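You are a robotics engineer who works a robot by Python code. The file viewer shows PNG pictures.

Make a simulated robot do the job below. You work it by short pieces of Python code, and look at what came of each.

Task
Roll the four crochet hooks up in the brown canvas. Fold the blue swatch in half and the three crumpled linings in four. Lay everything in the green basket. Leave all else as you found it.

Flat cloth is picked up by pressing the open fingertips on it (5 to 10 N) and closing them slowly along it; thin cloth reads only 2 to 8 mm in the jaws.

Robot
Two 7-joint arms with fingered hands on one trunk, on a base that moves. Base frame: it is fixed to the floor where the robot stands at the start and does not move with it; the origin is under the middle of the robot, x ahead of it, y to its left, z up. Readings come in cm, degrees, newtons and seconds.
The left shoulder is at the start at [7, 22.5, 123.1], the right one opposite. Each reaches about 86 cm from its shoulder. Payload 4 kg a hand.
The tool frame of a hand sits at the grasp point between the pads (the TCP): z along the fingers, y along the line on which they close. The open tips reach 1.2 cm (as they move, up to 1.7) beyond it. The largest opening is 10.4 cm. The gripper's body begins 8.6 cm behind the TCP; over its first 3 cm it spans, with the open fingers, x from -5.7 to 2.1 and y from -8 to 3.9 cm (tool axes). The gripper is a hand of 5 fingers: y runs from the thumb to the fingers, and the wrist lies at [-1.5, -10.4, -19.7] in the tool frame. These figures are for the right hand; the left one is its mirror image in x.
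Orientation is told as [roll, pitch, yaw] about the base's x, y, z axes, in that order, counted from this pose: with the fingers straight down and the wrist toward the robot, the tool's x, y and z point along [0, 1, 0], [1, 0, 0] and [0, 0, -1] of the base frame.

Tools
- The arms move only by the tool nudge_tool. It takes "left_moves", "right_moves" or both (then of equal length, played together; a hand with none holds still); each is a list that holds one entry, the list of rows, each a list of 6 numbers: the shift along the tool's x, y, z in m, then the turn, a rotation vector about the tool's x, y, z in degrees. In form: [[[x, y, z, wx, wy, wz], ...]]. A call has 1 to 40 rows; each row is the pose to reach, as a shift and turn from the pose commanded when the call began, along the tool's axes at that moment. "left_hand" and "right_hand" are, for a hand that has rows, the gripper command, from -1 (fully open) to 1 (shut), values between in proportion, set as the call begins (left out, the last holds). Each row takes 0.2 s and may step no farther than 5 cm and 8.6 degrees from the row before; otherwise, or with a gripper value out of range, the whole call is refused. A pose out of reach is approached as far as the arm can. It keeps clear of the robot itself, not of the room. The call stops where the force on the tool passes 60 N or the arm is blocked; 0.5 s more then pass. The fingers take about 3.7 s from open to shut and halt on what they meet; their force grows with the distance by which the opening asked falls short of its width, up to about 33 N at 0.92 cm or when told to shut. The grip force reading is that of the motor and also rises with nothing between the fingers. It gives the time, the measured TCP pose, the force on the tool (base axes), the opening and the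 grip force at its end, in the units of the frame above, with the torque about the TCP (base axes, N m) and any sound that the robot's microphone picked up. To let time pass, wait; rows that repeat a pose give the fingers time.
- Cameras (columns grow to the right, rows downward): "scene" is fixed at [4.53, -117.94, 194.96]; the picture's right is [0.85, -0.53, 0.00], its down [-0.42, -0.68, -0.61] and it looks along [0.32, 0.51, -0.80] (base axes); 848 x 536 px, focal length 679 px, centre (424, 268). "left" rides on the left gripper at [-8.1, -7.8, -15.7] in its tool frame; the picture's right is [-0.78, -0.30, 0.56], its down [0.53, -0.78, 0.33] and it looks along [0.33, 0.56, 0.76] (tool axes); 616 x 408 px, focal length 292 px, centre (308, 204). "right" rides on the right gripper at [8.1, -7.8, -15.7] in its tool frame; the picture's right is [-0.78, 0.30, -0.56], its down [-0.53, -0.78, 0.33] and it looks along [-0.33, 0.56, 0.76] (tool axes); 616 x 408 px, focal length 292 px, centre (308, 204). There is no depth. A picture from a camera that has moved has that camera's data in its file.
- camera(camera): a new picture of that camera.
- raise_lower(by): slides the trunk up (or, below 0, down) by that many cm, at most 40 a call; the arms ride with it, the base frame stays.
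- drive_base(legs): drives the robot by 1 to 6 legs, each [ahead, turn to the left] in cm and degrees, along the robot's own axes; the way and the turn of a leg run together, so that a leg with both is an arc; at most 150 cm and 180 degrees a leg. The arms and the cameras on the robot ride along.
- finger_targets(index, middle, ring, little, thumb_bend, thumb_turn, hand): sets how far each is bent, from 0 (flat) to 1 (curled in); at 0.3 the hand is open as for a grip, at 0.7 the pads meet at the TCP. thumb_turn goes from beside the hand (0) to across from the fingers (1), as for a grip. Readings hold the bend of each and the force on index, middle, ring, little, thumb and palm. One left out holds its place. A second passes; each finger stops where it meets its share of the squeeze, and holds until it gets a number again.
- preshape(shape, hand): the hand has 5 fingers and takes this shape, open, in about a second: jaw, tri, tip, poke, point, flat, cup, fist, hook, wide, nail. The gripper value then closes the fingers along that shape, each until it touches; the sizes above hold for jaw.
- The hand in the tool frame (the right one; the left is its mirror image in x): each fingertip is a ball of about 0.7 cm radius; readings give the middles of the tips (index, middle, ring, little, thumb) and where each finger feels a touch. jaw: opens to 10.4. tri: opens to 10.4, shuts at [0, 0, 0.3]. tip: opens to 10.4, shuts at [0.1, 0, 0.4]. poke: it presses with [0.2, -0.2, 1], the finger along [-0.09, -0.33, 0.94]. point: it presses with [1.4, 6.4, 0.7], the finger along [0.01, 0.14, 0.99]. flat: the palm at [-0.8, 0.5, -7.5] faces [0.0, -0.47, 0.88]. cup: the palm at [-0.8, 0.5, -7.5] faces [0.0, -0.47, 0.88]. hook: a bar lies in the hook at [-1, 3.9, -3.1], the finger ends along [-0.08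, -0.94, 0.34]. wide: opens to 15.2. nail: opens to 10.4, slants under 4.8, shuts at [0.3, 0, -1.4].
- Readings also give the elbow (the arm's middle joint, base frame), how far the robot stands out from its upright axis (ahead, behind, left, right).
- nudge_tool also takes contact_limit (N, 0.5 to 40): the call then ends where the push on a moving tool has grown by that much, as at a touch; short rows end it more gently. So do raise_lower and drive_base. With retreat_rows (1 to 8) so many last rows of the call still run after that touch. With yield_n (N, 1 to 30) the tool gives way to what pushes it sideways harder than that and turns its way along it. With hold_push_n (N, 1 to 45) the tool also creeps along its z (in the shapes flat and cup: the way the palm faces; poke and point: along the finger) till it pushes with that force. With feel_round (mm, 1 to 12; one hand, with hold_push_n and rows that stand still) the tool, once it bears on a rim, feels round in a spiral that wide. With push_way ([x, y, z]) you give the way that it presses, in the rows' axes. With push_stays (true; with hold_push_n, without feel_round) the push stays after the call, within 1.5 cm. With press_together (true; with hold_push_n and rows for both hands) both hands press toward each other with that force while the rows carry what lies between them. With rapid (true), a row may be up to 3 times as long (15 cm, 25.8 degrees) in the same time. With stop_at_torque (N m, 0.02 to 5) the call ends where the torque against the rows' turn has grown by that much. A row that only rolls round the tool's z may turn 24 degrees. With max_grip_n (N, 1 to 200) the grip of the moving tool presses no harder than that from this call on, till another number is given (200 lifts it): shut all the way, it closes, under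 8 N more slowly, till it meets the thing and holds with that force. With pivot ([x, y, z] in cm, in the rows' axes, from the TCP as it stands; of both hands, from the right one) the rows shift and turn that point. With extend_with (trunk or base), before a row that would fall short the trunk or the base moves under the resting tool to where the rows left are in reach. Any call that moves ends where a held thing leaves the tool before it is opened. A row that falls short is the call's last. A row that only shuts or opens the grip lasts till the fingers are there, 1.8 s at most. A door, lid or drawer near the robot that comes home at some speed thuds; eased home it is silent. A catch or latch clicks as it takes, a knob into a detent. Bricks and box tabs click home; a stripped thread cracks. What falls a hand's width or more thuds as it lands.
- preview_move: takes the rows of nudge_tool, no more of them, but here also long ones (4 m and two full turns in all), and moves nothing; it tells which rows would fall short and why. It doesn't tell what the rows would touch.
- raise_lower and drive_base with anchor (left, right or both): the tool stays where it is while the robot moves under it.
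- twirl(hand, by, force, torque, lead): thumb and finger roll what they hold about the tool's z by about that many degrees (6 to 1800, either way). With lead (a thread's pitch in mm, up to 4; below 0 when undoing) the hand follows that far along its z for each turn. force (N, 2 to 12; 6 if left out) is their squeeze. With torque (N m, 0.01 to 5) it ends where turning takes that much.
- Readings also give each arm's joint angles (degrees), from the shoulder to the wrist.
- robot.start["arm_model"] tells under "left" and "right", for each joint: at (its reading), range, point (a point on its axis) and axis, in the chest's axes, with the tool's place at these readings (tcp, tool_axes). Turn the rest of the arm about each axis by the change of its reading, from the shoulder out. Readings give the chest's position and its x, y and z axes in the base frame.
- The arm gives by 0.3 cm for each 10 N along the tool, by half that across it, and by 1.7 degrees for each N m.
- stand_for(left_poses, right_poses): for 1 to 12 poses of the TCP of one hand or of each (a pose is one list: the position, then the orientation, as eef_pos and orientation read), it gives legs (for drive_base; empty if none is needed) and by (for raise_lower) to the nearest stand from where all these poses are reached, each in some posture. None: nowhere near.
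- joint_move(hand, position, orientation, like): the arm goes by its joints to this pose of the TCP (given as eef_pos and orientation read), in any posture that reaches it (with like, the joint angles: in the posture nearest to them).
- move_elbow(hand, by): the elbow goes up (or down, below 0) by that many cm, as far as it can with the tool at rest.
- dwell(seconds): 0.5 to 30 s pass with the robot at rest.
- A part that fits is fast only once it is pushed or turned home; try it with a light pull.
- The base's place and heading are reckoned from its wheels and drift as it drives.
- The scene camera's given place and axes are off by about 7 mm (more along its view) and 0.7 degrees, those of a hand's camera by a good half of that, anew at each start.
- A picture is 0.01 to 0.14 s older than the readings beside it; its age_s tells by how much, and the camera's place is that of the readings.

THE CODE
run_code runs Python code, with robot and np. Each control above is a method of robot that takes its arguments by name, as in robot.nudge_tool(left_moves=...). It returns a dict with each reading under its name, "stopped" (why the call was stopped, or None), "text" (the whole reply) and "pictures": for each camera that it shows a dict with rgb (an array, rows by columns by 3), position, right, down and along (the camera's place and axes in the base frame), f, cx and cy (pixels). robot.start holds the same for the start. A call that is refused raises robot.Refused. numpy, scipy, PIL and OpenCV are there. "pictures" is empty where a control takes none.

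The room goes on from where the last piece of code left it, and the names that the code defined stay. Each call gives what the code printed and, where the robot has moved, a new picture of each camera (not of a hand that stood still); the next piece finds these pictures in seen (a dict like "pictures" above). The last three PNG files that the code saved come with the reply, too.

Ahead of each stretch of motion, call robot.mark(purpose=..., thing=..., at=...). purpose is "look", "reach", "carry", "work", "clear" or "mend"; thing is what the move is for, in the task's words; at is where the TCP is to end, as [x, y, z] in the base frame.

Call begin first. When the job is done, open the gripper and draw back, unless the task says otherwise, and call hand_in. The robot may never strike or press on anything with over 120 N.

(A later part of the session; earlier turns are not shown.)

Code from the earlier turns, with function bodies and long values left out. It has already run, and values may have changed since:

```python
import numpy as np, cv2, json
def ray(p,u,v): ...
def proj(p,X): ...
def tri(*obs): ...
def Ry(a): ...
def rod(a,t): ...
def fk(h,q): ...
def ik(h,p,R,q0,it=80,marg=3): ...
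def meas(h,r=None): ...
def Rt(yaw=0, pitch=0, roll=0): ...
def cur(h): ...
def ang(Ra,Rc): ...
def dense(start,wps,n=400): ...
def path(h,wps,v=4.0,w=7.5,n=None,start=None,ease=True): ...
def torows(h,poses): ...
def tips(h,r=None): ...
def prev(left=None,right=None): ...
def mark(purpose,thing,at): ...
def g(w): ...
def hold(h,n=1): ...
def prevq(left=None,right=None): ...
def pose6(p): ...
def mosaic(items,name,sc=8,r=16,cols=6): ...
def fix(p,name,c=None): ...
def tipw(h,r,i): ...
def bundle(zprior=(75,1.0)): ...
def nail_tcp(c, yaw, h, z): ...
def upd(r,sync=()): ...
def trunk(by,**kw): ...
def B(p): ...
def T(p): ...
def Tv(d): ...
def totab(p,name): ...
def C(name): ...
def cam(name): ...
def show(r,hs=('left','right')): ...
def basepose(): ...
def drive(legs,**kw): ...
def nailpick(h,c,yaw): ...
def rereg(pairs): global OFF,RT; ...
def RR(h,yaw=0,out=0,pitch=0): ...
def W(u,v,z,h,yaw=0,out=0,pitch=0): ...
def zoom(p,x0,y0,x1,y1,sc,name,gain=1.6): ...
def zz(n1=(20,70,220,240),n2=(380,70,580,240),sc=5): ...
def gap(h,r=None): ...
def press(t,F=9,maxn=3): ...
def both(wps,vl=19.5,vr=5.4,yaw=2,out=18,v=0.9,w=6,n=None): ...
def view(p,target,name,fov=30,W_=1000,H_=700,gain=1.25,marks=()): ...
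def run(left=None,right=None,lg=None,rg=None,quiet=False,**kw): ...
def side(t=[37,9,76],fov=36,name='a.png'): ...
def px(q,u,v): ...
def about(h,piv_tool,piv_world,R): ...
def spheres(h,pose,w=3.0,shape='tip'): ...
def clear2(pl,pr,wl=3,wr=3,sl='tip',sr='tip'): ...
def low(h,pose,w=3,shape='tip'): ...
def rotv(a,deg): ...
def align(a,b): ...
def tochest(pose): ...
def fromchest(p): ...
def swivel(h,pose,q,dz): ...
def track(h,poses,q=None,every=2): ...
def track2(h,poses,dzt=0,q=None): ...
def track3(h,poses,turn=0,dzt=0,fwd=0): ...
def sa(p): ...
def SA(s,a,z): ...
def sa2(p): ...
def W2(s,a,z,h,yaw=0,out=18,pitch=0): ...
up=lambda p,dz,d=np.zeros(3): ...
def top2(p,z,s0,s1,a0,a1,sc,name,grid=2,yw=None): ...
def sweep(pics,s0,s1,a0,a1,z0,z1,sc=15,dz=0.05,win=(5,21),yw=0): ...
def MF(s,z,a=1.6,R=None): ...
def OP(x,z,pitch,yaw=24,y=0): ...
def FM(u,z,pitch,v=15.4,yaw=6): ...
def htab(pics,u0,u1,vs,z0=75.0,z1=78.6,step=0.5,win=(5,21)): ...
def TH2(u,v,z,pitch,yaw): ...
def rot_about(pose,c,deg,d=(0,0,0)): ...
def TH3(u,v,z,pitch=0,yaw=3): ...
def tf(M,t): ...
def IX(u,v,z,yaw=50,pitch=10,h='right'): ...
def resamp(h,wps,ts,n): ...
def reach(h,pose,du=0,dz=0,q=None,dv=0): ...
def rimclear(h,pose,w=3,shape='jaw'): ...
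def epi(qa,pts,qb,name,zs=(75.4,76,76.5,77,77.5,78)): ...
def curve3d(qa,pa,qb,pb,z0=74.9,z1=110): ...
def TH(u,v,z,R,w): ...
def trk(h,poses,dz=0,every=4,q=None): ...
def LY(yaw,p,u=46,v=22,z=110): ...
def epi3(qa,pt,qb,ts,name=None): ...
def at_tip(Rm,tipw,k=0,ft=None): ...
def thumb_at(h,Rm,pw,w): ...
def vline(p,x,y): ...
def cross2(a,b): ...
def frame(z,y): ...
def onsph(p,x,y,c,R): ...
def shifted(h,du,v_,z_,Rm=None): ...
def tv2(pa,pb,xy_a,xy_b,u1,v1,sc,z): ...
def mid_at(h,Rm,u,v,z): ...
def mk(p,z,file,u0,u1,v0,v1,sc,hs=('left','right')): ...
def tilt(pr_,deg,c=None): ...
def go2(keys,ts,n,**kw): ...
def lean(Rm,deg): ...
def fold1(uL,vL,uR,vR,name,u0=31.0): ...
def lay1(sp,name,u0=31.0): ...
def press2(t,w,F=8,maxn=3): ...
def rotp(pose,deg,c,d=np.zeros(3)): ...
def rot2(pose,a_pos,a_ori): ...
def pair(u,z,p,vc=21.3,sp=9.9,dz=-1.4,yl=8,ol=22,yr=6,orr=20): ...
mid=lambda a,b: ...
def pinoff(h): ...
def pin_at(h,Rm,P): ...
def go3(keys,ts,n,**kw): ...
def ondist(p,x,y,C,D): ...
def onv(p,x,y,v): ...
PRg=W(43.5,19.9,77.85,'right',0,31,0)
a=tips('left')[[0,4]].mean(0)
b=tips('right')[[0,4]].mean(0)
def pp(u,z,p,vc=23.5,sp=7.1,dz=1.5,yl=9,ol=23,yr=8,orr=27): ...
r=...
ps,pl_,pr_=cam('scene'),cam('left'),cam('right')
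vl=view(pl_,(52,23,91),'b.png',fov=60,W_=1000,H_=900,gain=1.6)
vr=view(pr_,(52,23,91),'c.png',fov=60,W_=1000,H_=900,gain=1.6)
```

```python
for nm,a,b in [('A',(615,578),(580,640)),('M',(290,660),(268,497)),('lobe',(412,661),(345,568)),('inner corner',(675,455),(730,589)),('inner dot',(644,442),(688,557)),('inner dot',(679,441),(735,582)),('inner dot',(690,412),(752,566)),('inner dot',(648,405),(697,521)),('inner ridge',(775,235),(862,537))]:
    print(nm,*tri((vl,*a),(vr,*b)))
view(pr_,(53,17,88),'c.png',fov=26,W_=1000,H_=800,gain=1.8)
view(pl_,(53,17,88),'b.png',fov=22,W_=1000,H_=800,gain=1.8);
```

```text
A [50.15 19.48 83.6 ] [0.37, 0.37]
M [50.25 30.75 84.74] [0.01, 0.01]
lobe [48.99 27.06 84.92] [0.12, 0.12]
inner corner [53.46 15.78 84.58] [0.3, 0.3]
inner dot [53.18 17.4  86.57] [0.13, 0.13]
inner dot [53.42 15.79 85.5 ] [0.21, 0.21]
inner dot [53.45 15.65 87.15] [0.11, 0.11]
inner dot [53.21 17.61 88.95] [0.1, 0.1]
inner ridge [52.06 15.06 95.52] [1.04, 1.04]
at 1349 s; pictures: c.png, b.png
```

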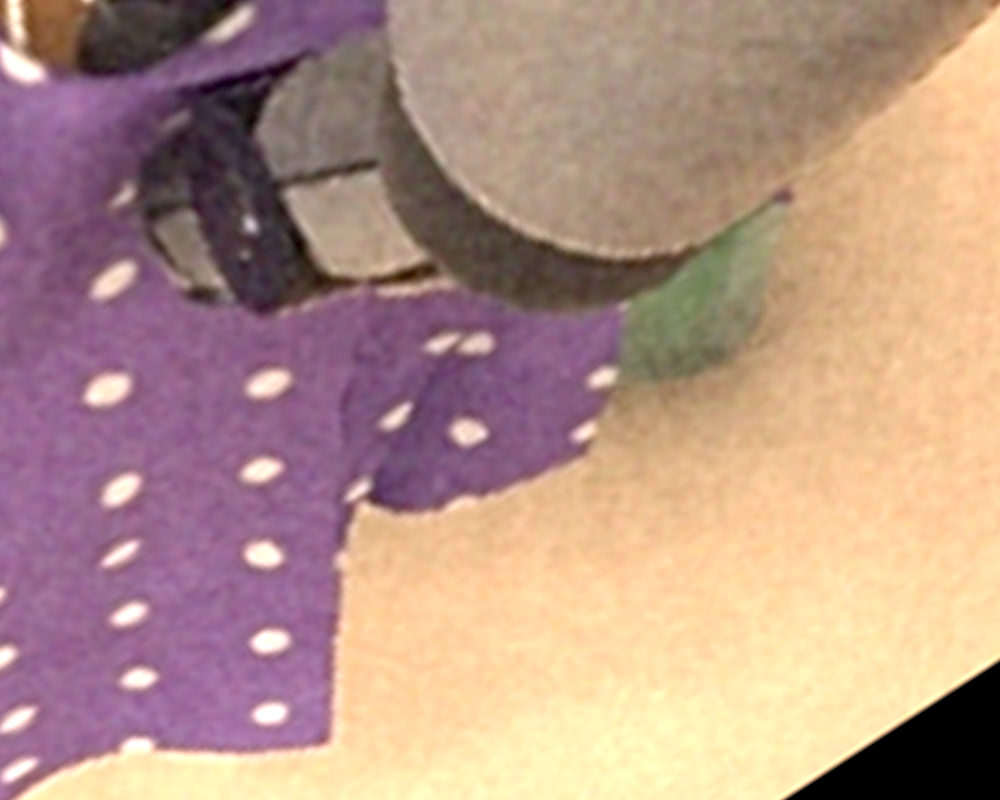

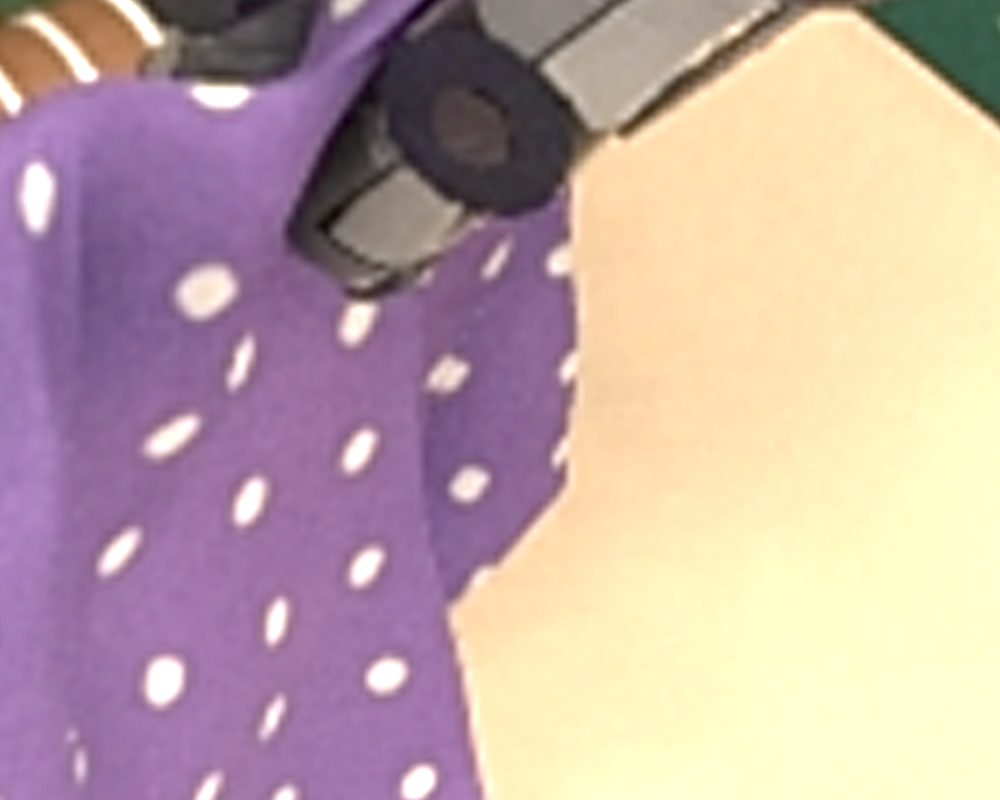

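```python
def pp(u,z,p,vc=22.0,sp=7.1,dz=1.5,yl=9,ol=23,yr=8,orr=27,du=0):
    return pin_at('left',RR('left',yl,ol,p),(u+du,vc+sp/2,z+dz)),pin_at('right',RR('right',yr,orr,p),(u,vc-sp/2,z))
for k in [dict(u=83,z=88.8,p=-42,du=-0.6,dz=1.3),dict(u=72.5,z=80.6,p=-22,du=-1.2,dz=0.4),dict(u=72.5,z=80.8,p=-16,du=-1.2,dz=0.4)]:
    a,b=pp(**k);print(reach('left',a,dz=-10)[:2],reach('right',b,dz=-10)[:2],rimclear('left',a,3,'tip'),rimclear('right',b,3,'tip'),low('left',a,3),low('right',b,3))
mark('carry','purple lining into the basket',(82,18.5,91))
r=go3([dict(u=62,z=99.5,p=-22,vc=23),dict(u=73,z=101,p=-31,vc=22.3,du=-0.3),dict(u=82,z=101.2,p=-38,du=-0.5,dz=1.4)],[0,0.35,0.68,1],18,quiet=True)
r=trunk(-10);show(r,('left','right'))
ps,pl_,pr_=cam('scene'),cam('left'),cam('right')
vs=view(ps,(79,21,83),'a.png',fov=13,W_=1000,H_=800,gain=1.5)
vr=view(pr_,(81,22,84),'c.png',fov=65,W_=1000,H_=800,gain=1.5)
vl=view(pl_,(81,22,84),'b.png',fov=65,W_=1000,H_=800,gain=1.5)
```

```text
([72, 26, -82, 52, 47, 0, 42], 0.0) ([65, 1, -64, 37, -6, -8, 78], 0.0) 8.9 8.3 87.99 86.72
([59, 37, -73, 75, 49, -22, 41], 0.0) ([61, 13, -76, 64, 20, -29, 73], 0.0) 1.7 1.3 79.38 79.03
([62, 35, -73, 73, 61, -27, 33], 0.0) ([65, 12, -78, 61, 34, -31, 65], 0.0) 1.9 1.4 79.74 79.4
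clear 2.7 span 7.22 7.53
t 1354.8 stopped: None chest z 112.86
  left uvz [81.55 25.77 93.39] rpy [-15.8 -37.9 -11.2] F [0.7 1.3 0. ] w 0.0 gf 14.9 ff [0.1, 0.0, 0.1, 0.0, 0.0, 0.1]
    idx [81.86 25.41 93.29] thb [80.77 25.7  92.52] mid [78.6 28.9 97.6] q [74, 29, -79, 59, 58, -9, 31] elb [ 35.  49. 105.]
  right uvz [82.15 18.37 91.79] rpy [ 20.8 -37.5  10.2] F [ 0.8  0.4 -3.4] w 0.0 gf 15.0 ff [0.1, 0.0, 0.0, 0.0, 0.0, 0.1]
    idx [82.43 18.74 91.72] thb [81.5  18.26 90.84] mid [79.6 15.  95.7] q [71, 5, -74, 45, 14, -16, 71] elb [ 40. -12. 102.]
  | stops so far: 1
at 1355 s; pictures: scene, right, left, a.png, c.png, b.png
```

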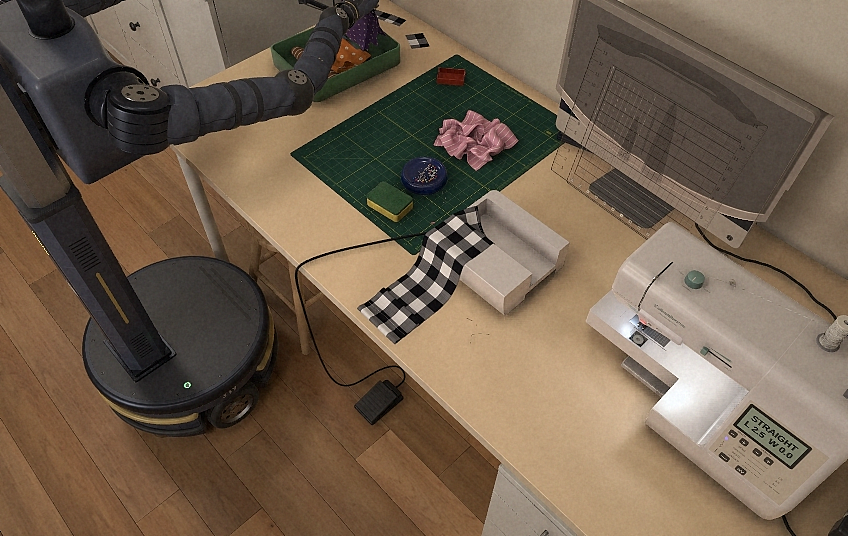

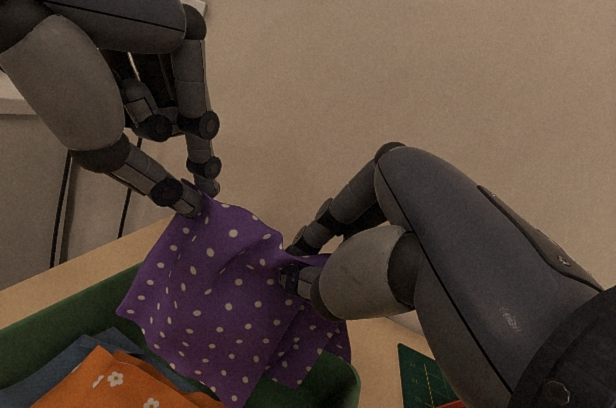

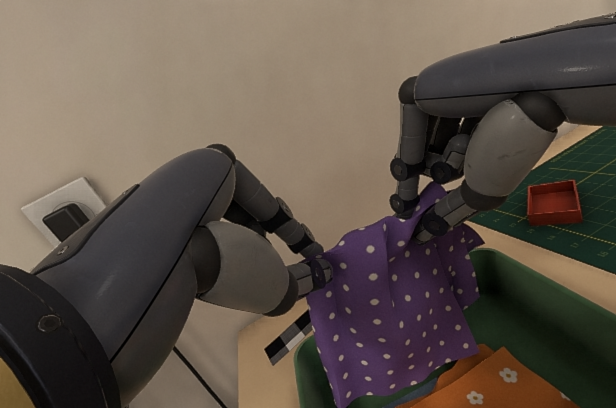

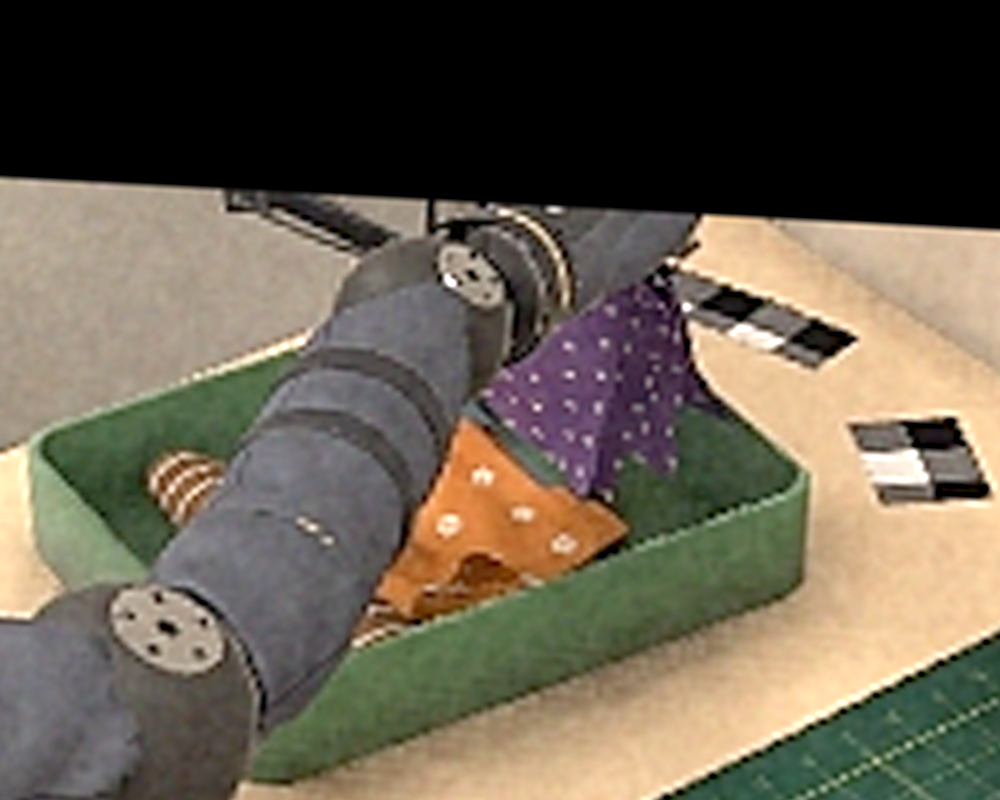

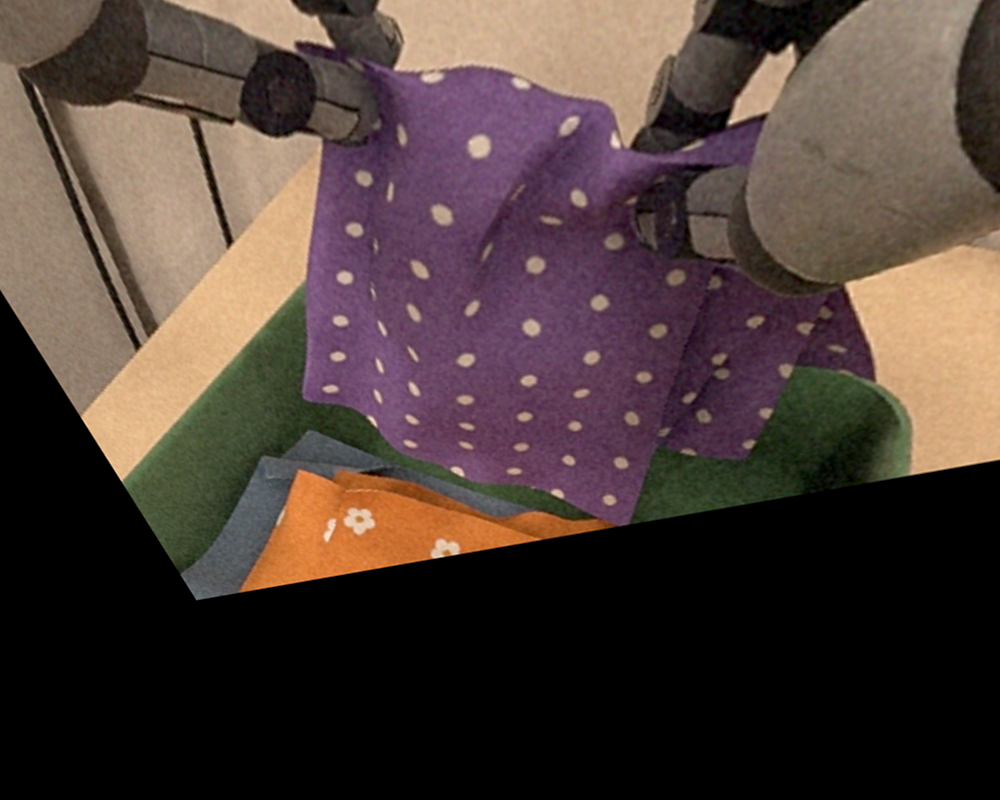

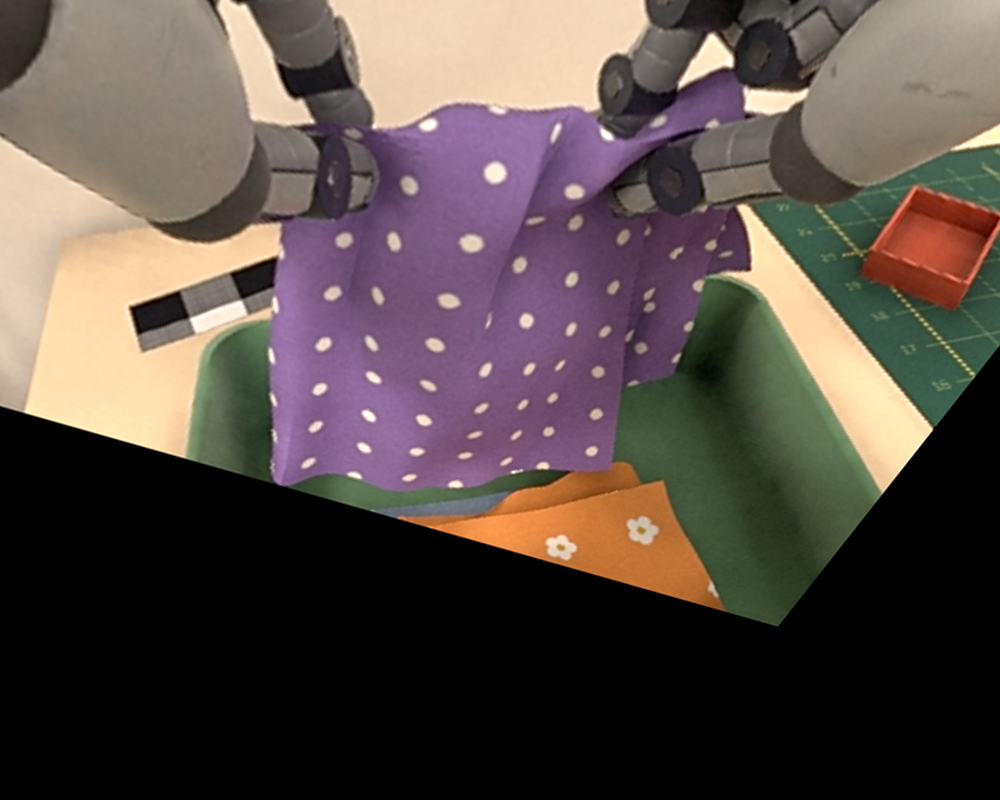

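```python
for nm,a,b in [('A',(612,470),(628,527)),('M',(284,487),(303,399)),('mid',(456,487),(457,473)),('inner far',(675,376),(748,459)),('outer far',(750,269),(876,380))]:
    X=tri((vl,*a),(vr,*b));print(nm,*X,proj(vs,X[0]).round(0))
print(tri((vs,732,418),(vl,750,269)),tri((vs,732,418),(vr,876,380)),tri((vs,672,475),(vl,675,376)),tri((vs,610,502),(vr,655,450)),tri((vs,585,497),(vr,628,527)))
```

```text
A [81.33 17.7  78.94] [0.07, 0.07] [582. 489.]
M [81.37 29.18 81.15] [0.05, 0.05] [442. 339.]
mid [81.1  23.55 79.79] [0.0, 0.0] [505. 418.]
inner far [83.94 14.52 80.63] [0.09, 0.09] [669. 473.]
outer far [85.2  11.73 84.16] [0.04, 0.04] [731. 428.]
(array([85.22, 11.83, 84.43]), [0.19, 0.19]) (array([85.18, 11.79, 84.43]), [0.23, 0.23]) (array([84.02, 14.46, 80.47]), [0.04, 0.04]) (array([83.7 , 17.48, 78.54]), [1.2, 1.2]) (array([81.62, 17.73, 78.46]), [0.11, 0.11])
at 1355 s; pictures: none, as the robot has not moved
```

```python
mark('mend','purple lining: square up the second fold',(50,16,101))
r=trunk(10)
r=go3([dict(u=72,z=101.5,p=-30,vc=21.5),dict(u=60,z=101.5,p=-18,vc=20.5),dict(u=50,z=101,p=-8,vc=19.5,dz=1.0)],[0,0.32,0.68,1],18,quiet=True)
L=cur('left');HL=W(48,29,91,'left',4,58,-3)
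pl=hold('left',4)+path('left',[W(49.8,27,102.5,'left',8,32,-7),W(48.5,30,96,'left',6,48,-5),HL],n=13)
trk('left',pl,every=8)
r=run(left=pl,lg=g(4))
ps,pl_,pr_=cam('scene'),cam('left'),cam('right')
vs=view(ps,(50,20,93),'a.png',fov=10,W_=1000,H_=800,gain=1.5)
vr=view(pr_,(50,20,93),'c.png',fov=50,W_=1000,H_=900,gain=1.6)
vl=view(pl_,(50,19,94),'b.png',fov=60,W_=1000,H_=900,gain=1.6)
```

```text
clear 2.7 span 7.17 7.27
0 [ 59  56 -64 126  48 -58  66] err 0.0 elb(chest) [ 24.  49. -10.] wr [39. 22. -5.]
8 [ 53  70 -61 123  67 -37  56] err 0.0 elb(chest) [18. 53. -7.] wr [39. 30. -7.]
16 [ 24  66 -53 107 124 -16  -3] err 0.0 elb(chest) [ 14.  52. -13.] wr [ 39.  35. -23.]
t 1366.2 stopped: None chest z 122.88
  left uvz [48.07 29.01 90.99] rpy [-57.5  -3.6  -4.1] F [-0.2  2.7  1.2] w 4.18 gf 0.0 ff [0.0, 0.1, 0.1, 0.0, 0.0, 0.1]
    idx [50.9  28.56 90.97] thb [45.22 29.   90.65] mid [47.9 33.5 92.8] q [23, 65, -51, 107, 122, -16, -2] elb [ 13.  63. 109.]
  | stops so far: 1
at 1366 s; pictures: scene, right, left, a.png, c.png, b.png
```

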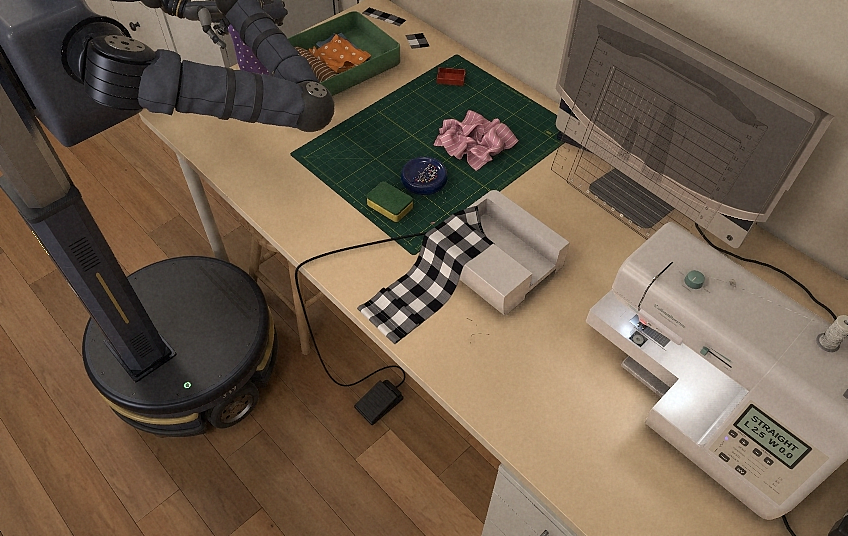

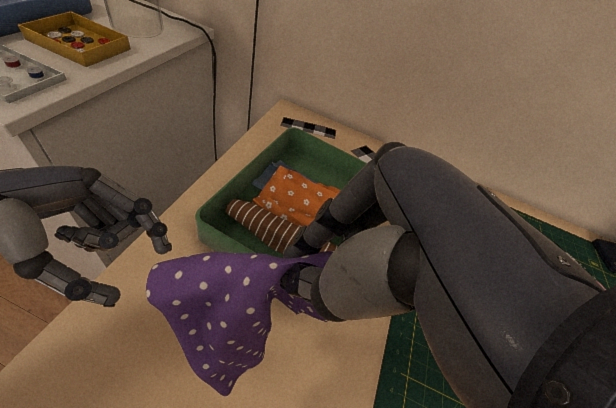

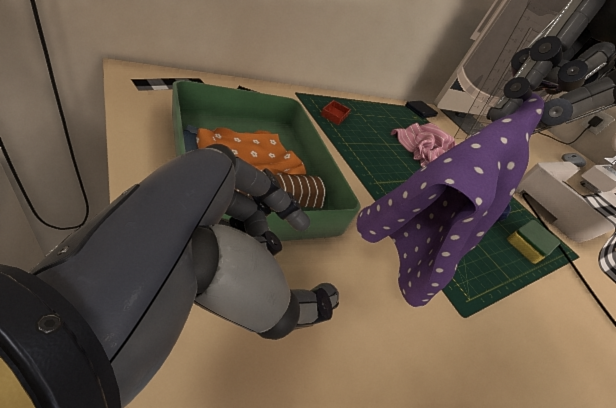

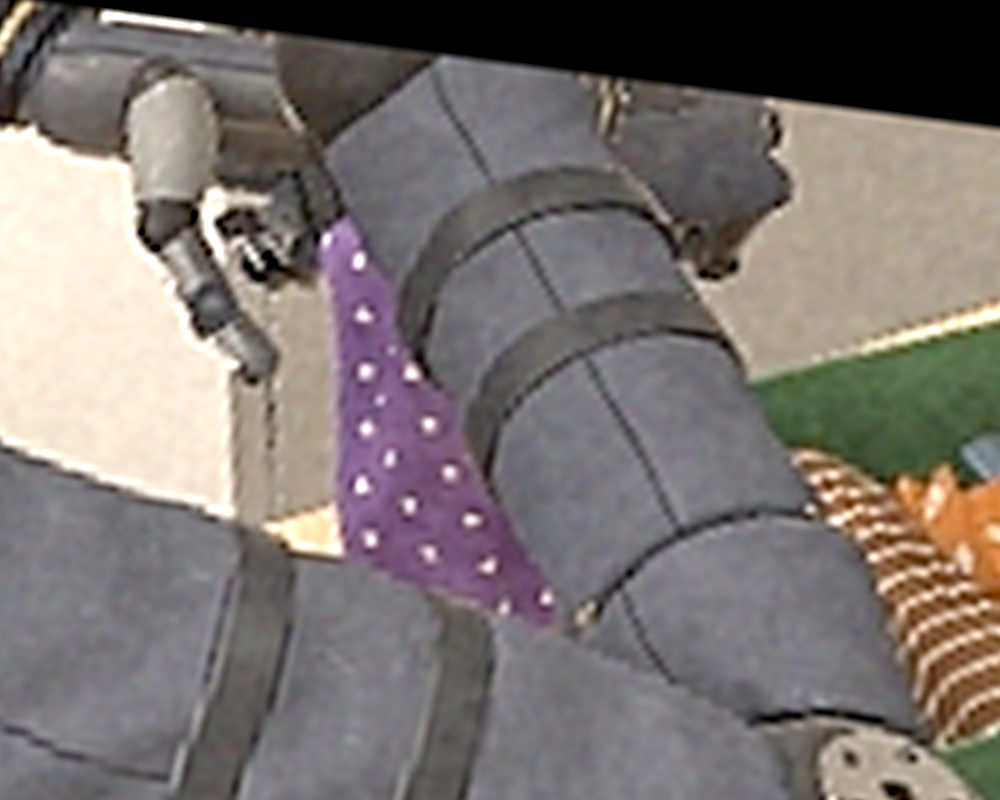

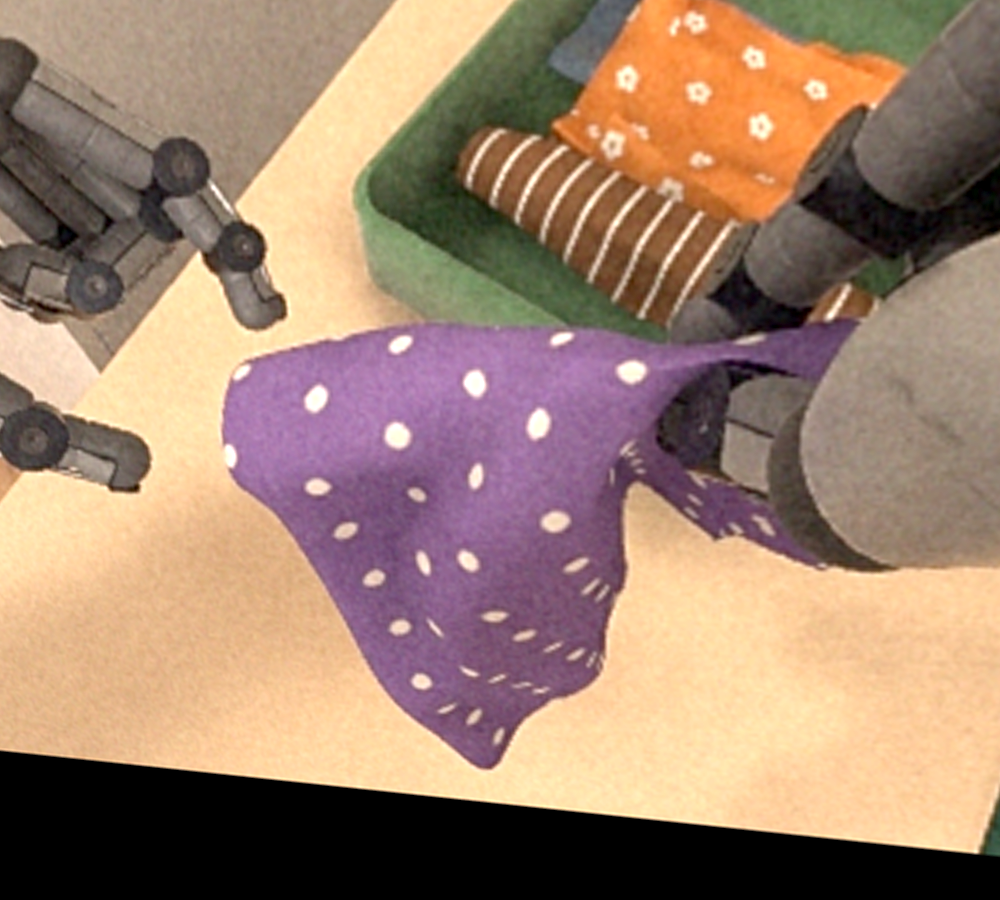

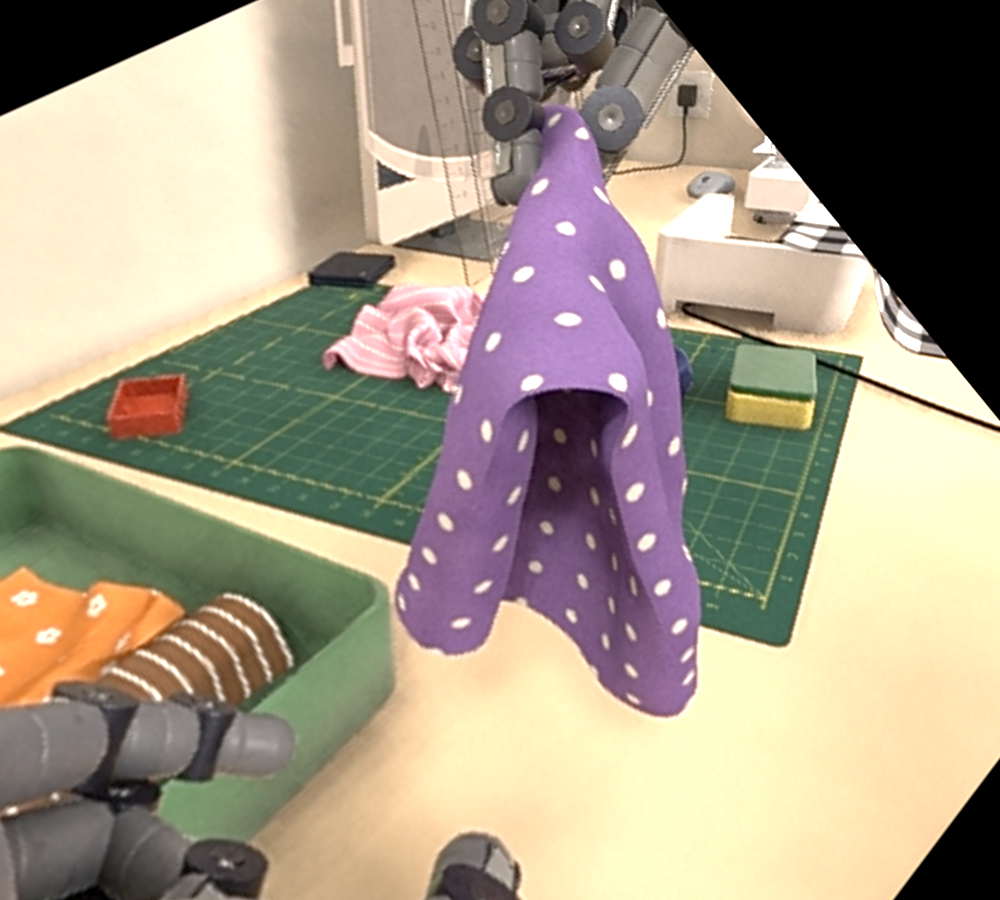

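```python
P0=tips('right')[[0,4]].mean(0);print('pinch',P0)
M_=tri((vl,672,714),(vr,486,768));print('M',M_,np.linalg.norm(M_[0]-P0))
for a,b in [((532,383),(241,372)),((618,382),(229,456)),((568,320),(316,398)),((522,274),(400,344)),((566,228),(475,383)),((597,284),(397,435)),((617,269),(539,424)),((635,491),(374,578)),((646,541),(400,627)),((663,587),(421,682)),((679,626),(448,708))]:
    print(a,b,*tri((vl,*a),(vr,*b)))
for D in (12,13,14,15,16):print("M'",D,ondist(vl,440,652,P0,D))
vr2=view(pr_,(50,13,89),'c.png',fov=24,W_=1000,H_=800,gain=1.8)
vl2=view(pl_,(50,18,90),'b.png',fov=32,W_=1000,H_=900,gain=1.7)
print(pl_['position'],pr_['position'])
```

```text
pinch [ 50.0483161   16.04277629 100.83987148]
M (array([44.47, 17.05, 84.64]), [0.22, 0.22]) 17.16298185140002
(532, 383) (241, 372) [46.77 23.88 98.57] [0.01, 0.01]
(618, 382) (229, 456) [45.25 23.03 98.56] [0.01, 0.01]
(568, 320) (316, 398) [46.82 22.02 99.3 ] [0.01, 0.01]
(522, 274) (400, 344) [48.34 21.11 99.85] [0.01, 0.01]
(566, 228) (475, 383) [ 48.07  19.34 100.54] [0.0, 0.0]
(597, 284) (397, 435) [46.87 20.25 99.6 ] [0.0, 0.0]
(617, 269) (539, 424) [47.76 18.05 99.55] [0.58, 0.58]
(635, 491) (374, 578) [45.48 20.44 94.61] [0.04, 0.04]
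(646, 541) (400, 627) [45.22 19.76 92.8 ] [0.1, 0.1]
(663, 587) (421, 682) [44.74 18.99 90.94] [0.19, 0.19]
(679, 626) (448, 708) [44.55 18.29 89.23] [0.02, 0.02]
code430:3: RuntimeWarning: invalid value encountered in sqrt
  o,d=ray(p,x,y);b=(o-C)@d;c=(o-C)@(o-C)-D*D;t=-b+np.sqrt(b*b-c);return (o+t*d).round(1)
M' 12 [nan nan nan]
M' 13 [49.6 23.1 90. ]
M' 14 [51.  21.  87.8]
M' 15 [51.9 19.7 86.4]
M' 16 [52.6 18.5 85.2]
[ 40.02239234  38.27643707 105.42045467] [ 41.15668519  14.69825927 116.92946167]
at 1366 s; pictures: c.png, b.png
```

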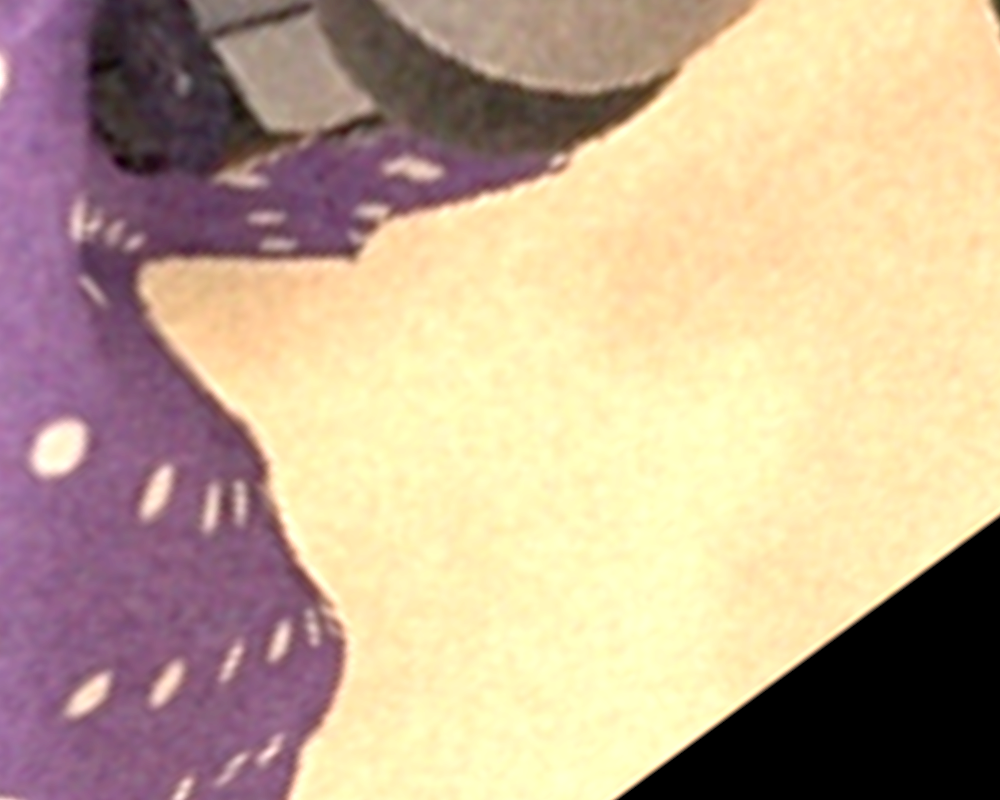

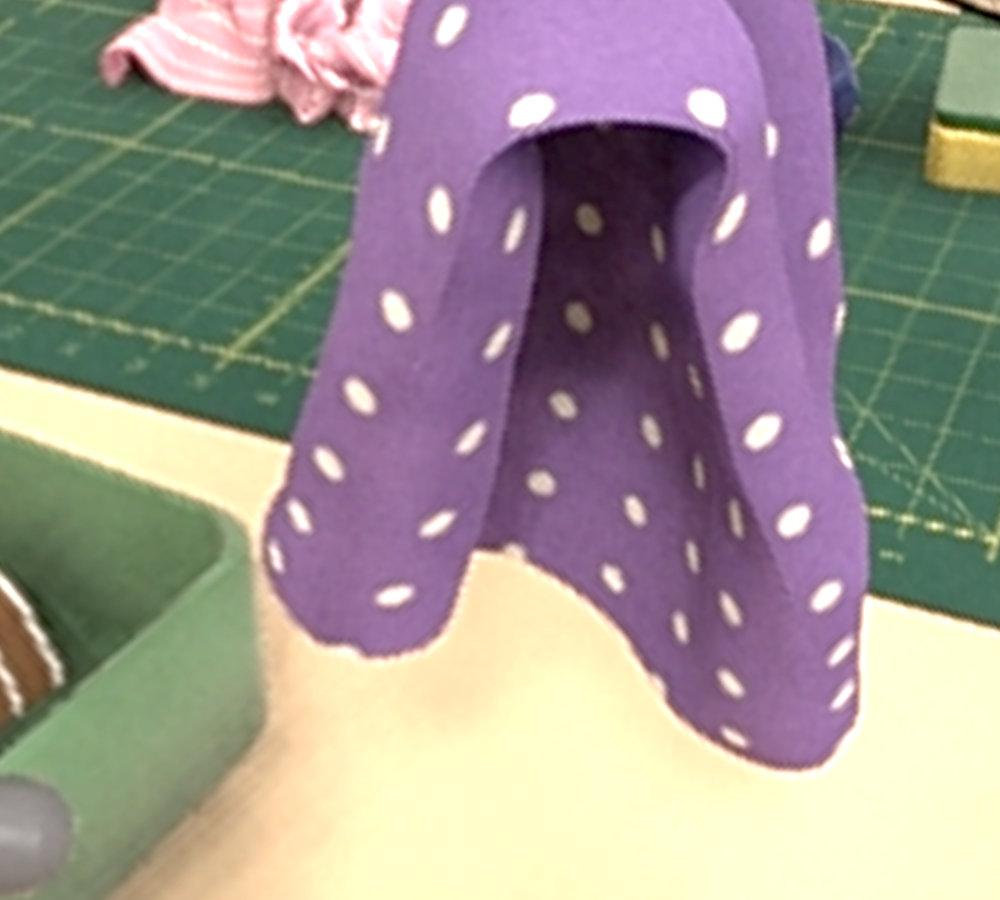

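```python
PLg=W(46.75,21.9,97.8,'left',-14,46,-3)
print(reach('left',PLg),clear2(PLg,cur('right'),5.5,0.3),clear2(PLg,cur('right'),0.3,0.3))
pre=(PLg[0]-PLg[1][:,2]*4,PLg[1])
pl=path('left',[W(46.5,28,96.5,'left',-6,52,-3),pre,PLg],n=13);trk('left',pl,every=4)
print(min(clear2(a,cur('right'),5.5,0.3)[0] for a in pl))
```

```text
([106, 52, -144, 134, 161, 45, -6], 1.3, [28.0, 48.0, 4.0]) (5.3, [50.0, 22.0, 98.0]) (5.2, [48.0, 22.0, 98.0])
0 [ 25  67 -54 109 120 -15   1] err 0.0 elb(chest) [ 14.  52. -13.] wr [ 38.  35. -23.]
4 [ 23  72 -49 125  43 -18  84] err 0.0 elb(chest) [ 13.  53. -10.] wr [ 34.  32. -16.]
8 [ 23  63 -40 138  29 -48  98] err 0.0 elb(chest) [ 15.  51. -14.] wr [ 32.  26. -11.]
12 [ 22  55 -44 135  21 -52  98] err 0.0 elb(chest) [ 16.  49. -18.] wr [ 32.  23. -13.]
5.3
at 1366 s; pictures: none, as the robot has not moved
```

```python
pl=path('left',[W(47,28.5,95,'left',0,49,-1),pre,PLg],n=15)
mark('mend','purple lining: re-pinch the loop at the closed edge',PLg[0])
r=run(left=pl,lg=g(5.6))
ps,pl_,pr_=cam('scene'),cam('left'),cam('right')
vr=view(pr_,(48,20,95),'c.png',fov=50,W_=1000,H_=900,gain=1.6)
vl=view(pl_,(48,20,95),'b.png',fov=55,W_=1000,H_=900,gain=1.6)
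```

```text
t 1369.6 stopped: None chest z 122.83
  left uvz [46.75 21.92 97.81] rpy [-46.8  -3.5  14.1] F [0.1 1.6 1.3] w 5.41 gf 0.0 ff [0.0, 0.0, 0.0, 0.0, 0.0, 0.1]
    idx [50.18 22.54 97.78] thb [43.25 20.92 97.35] mid [ 45.2  25.7 100.4] q [36, 60, -60, 135, 16, -48, 110] elb [ 17.  62. 109.]
  | stops so far: 1
at 1370 s; pictures: scene, left, c.png, b.png
```

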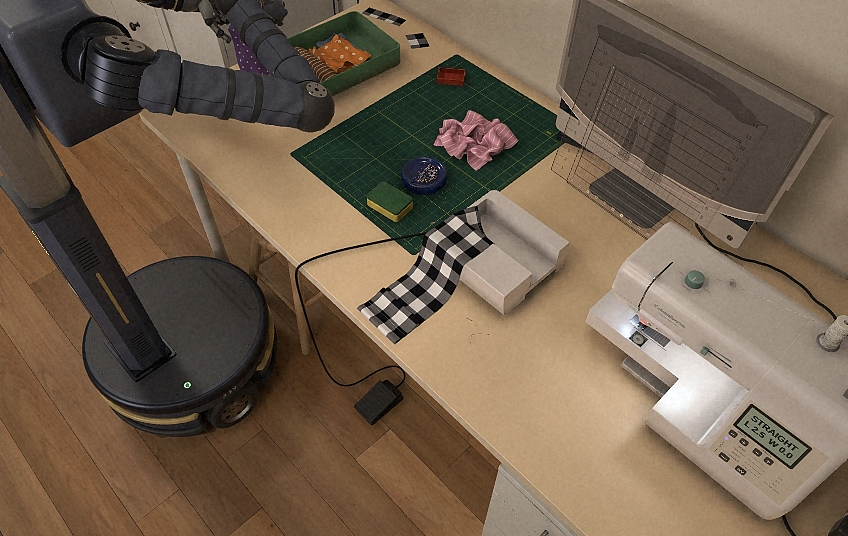

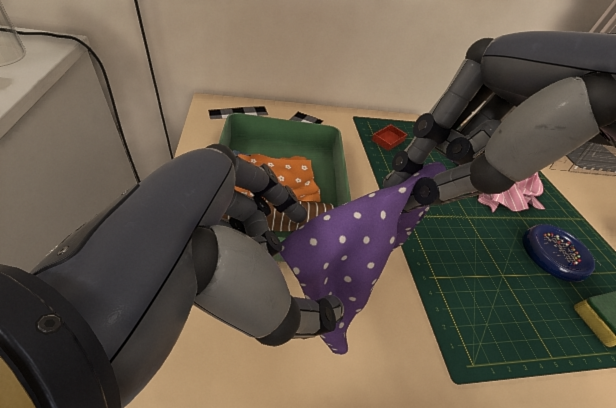

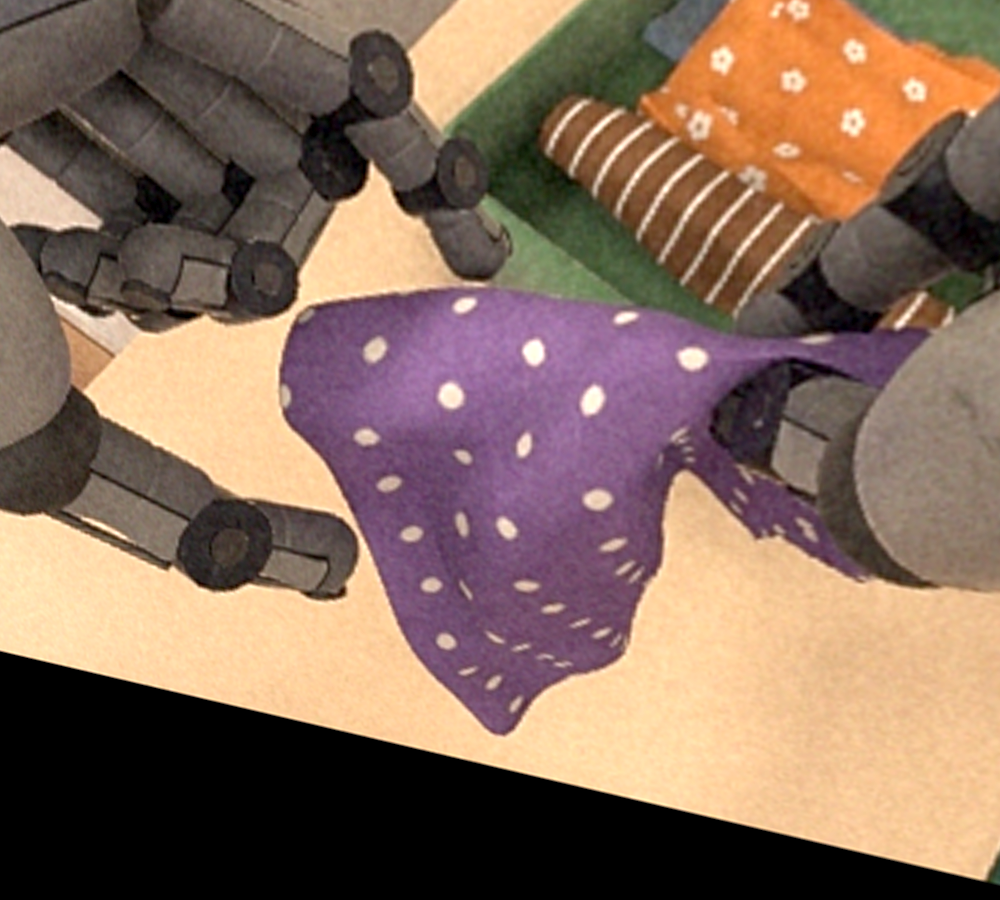

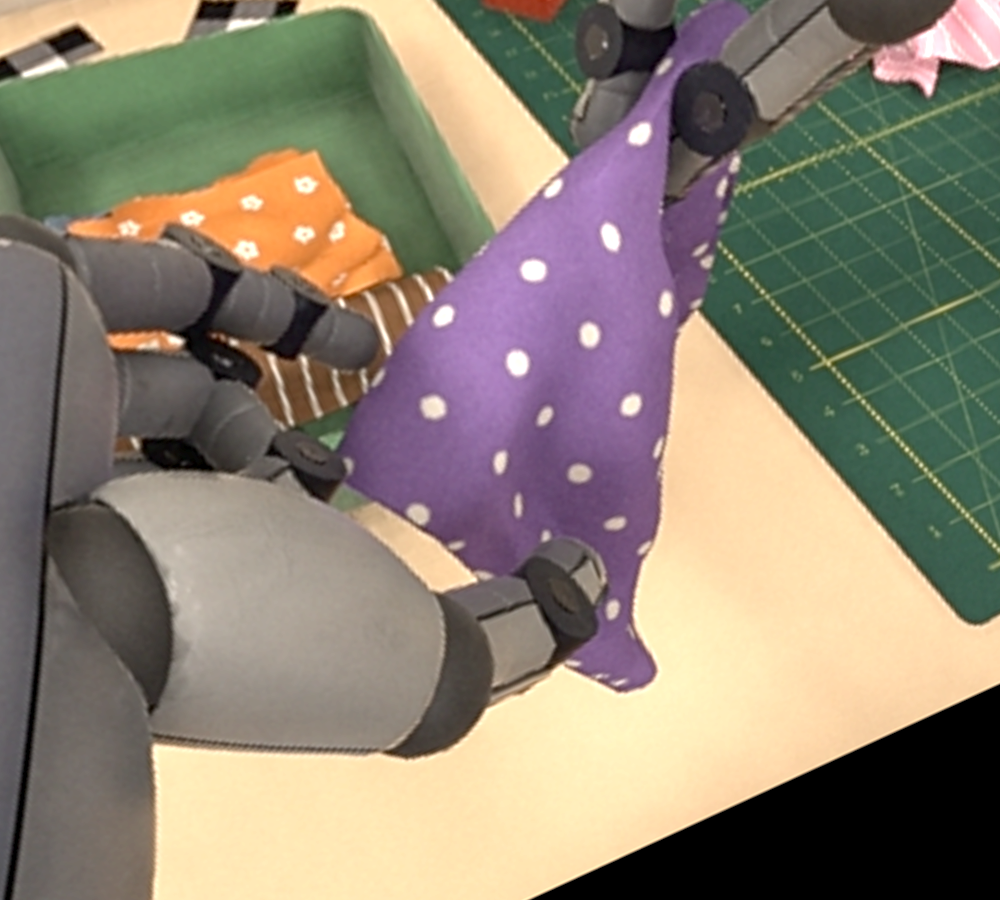

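```python
for a,b in [((418,514),(286,397)),((347,465),(305,315)),((433,406),(375,349)),((444,315),(464,305)),((500,462),(366,437)),((455,545),(366,437))]:
    print(a,b,*tri((vl,*a),(vr,*b)))
PLg=W(46.9,21.25,97.85,'left',-17,46,-3)
r=run(left=path('left',[PLg],n=3)+[PLg]*9,lg=1,max_grip_n=15)
print(r['left_fingertips'])
a=tips('left')[[0,4]].mean(0);b=tips('right')[[0,4]].mean(0);print(a,b,np.linalg.norm(a-b))
pl_,pr_=cam('left'),cam('right')
vr=view(pr_,(48,20,95),'c.png',fov=50,W_=1000,H_=900,gain=1.6)
```

```text
(418, 514) (286, 397) [45.25 22.96 98.58] [0.0, 0.0]
(347, 465) (305, 315) [46.72 23.76 98.71] [0.02, 0.02]
(433, 406) (375, 349) [46.78 21.95 99.39] [0.0, 0.0]
(444, 315) (464, 305) [48.28 21.04 99.91] [0.0, 0.0]
(500, 462) (366, 437) [45.52 21.19 98.73] [0.0, 0.0]
(455, 545) (366, 437) [46.05 22.16 95.7 ] [0.22, 0.22]
t 1372.5 stopped: None chest z 122.83
  left uvz [46.95 21.27 97.85] rpy [-46.8  -3.5  17.2] F [0.5 1.  1.4] w 0.0 gf 15.1 ff [0.1, 0.1, 0.0, 0.1, 0.1, 0.0]
    idx [47.56 21.01 97.69] thb [46.08 20.74 97.49] mid [ 45.3  25.1 100.7] q [35, 57, -60, 136, 12, -54, 113] elb [ 18.  60. 108.]
  | stops so far: 1
[[-0.15, 0.49, 0.44], [0.78, -0.28, -5.01], [2.49, -0.83, -5.83], [3.62, -0.74, -6.42], [0.05, -1.01, 0.39]]
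[46.82109338 20.87726452 97.58695066] [ 50.01488547  15.97810487 100.81987148] 6.682353637535365
at 1373 s; pictures: scene, left, c.png
```

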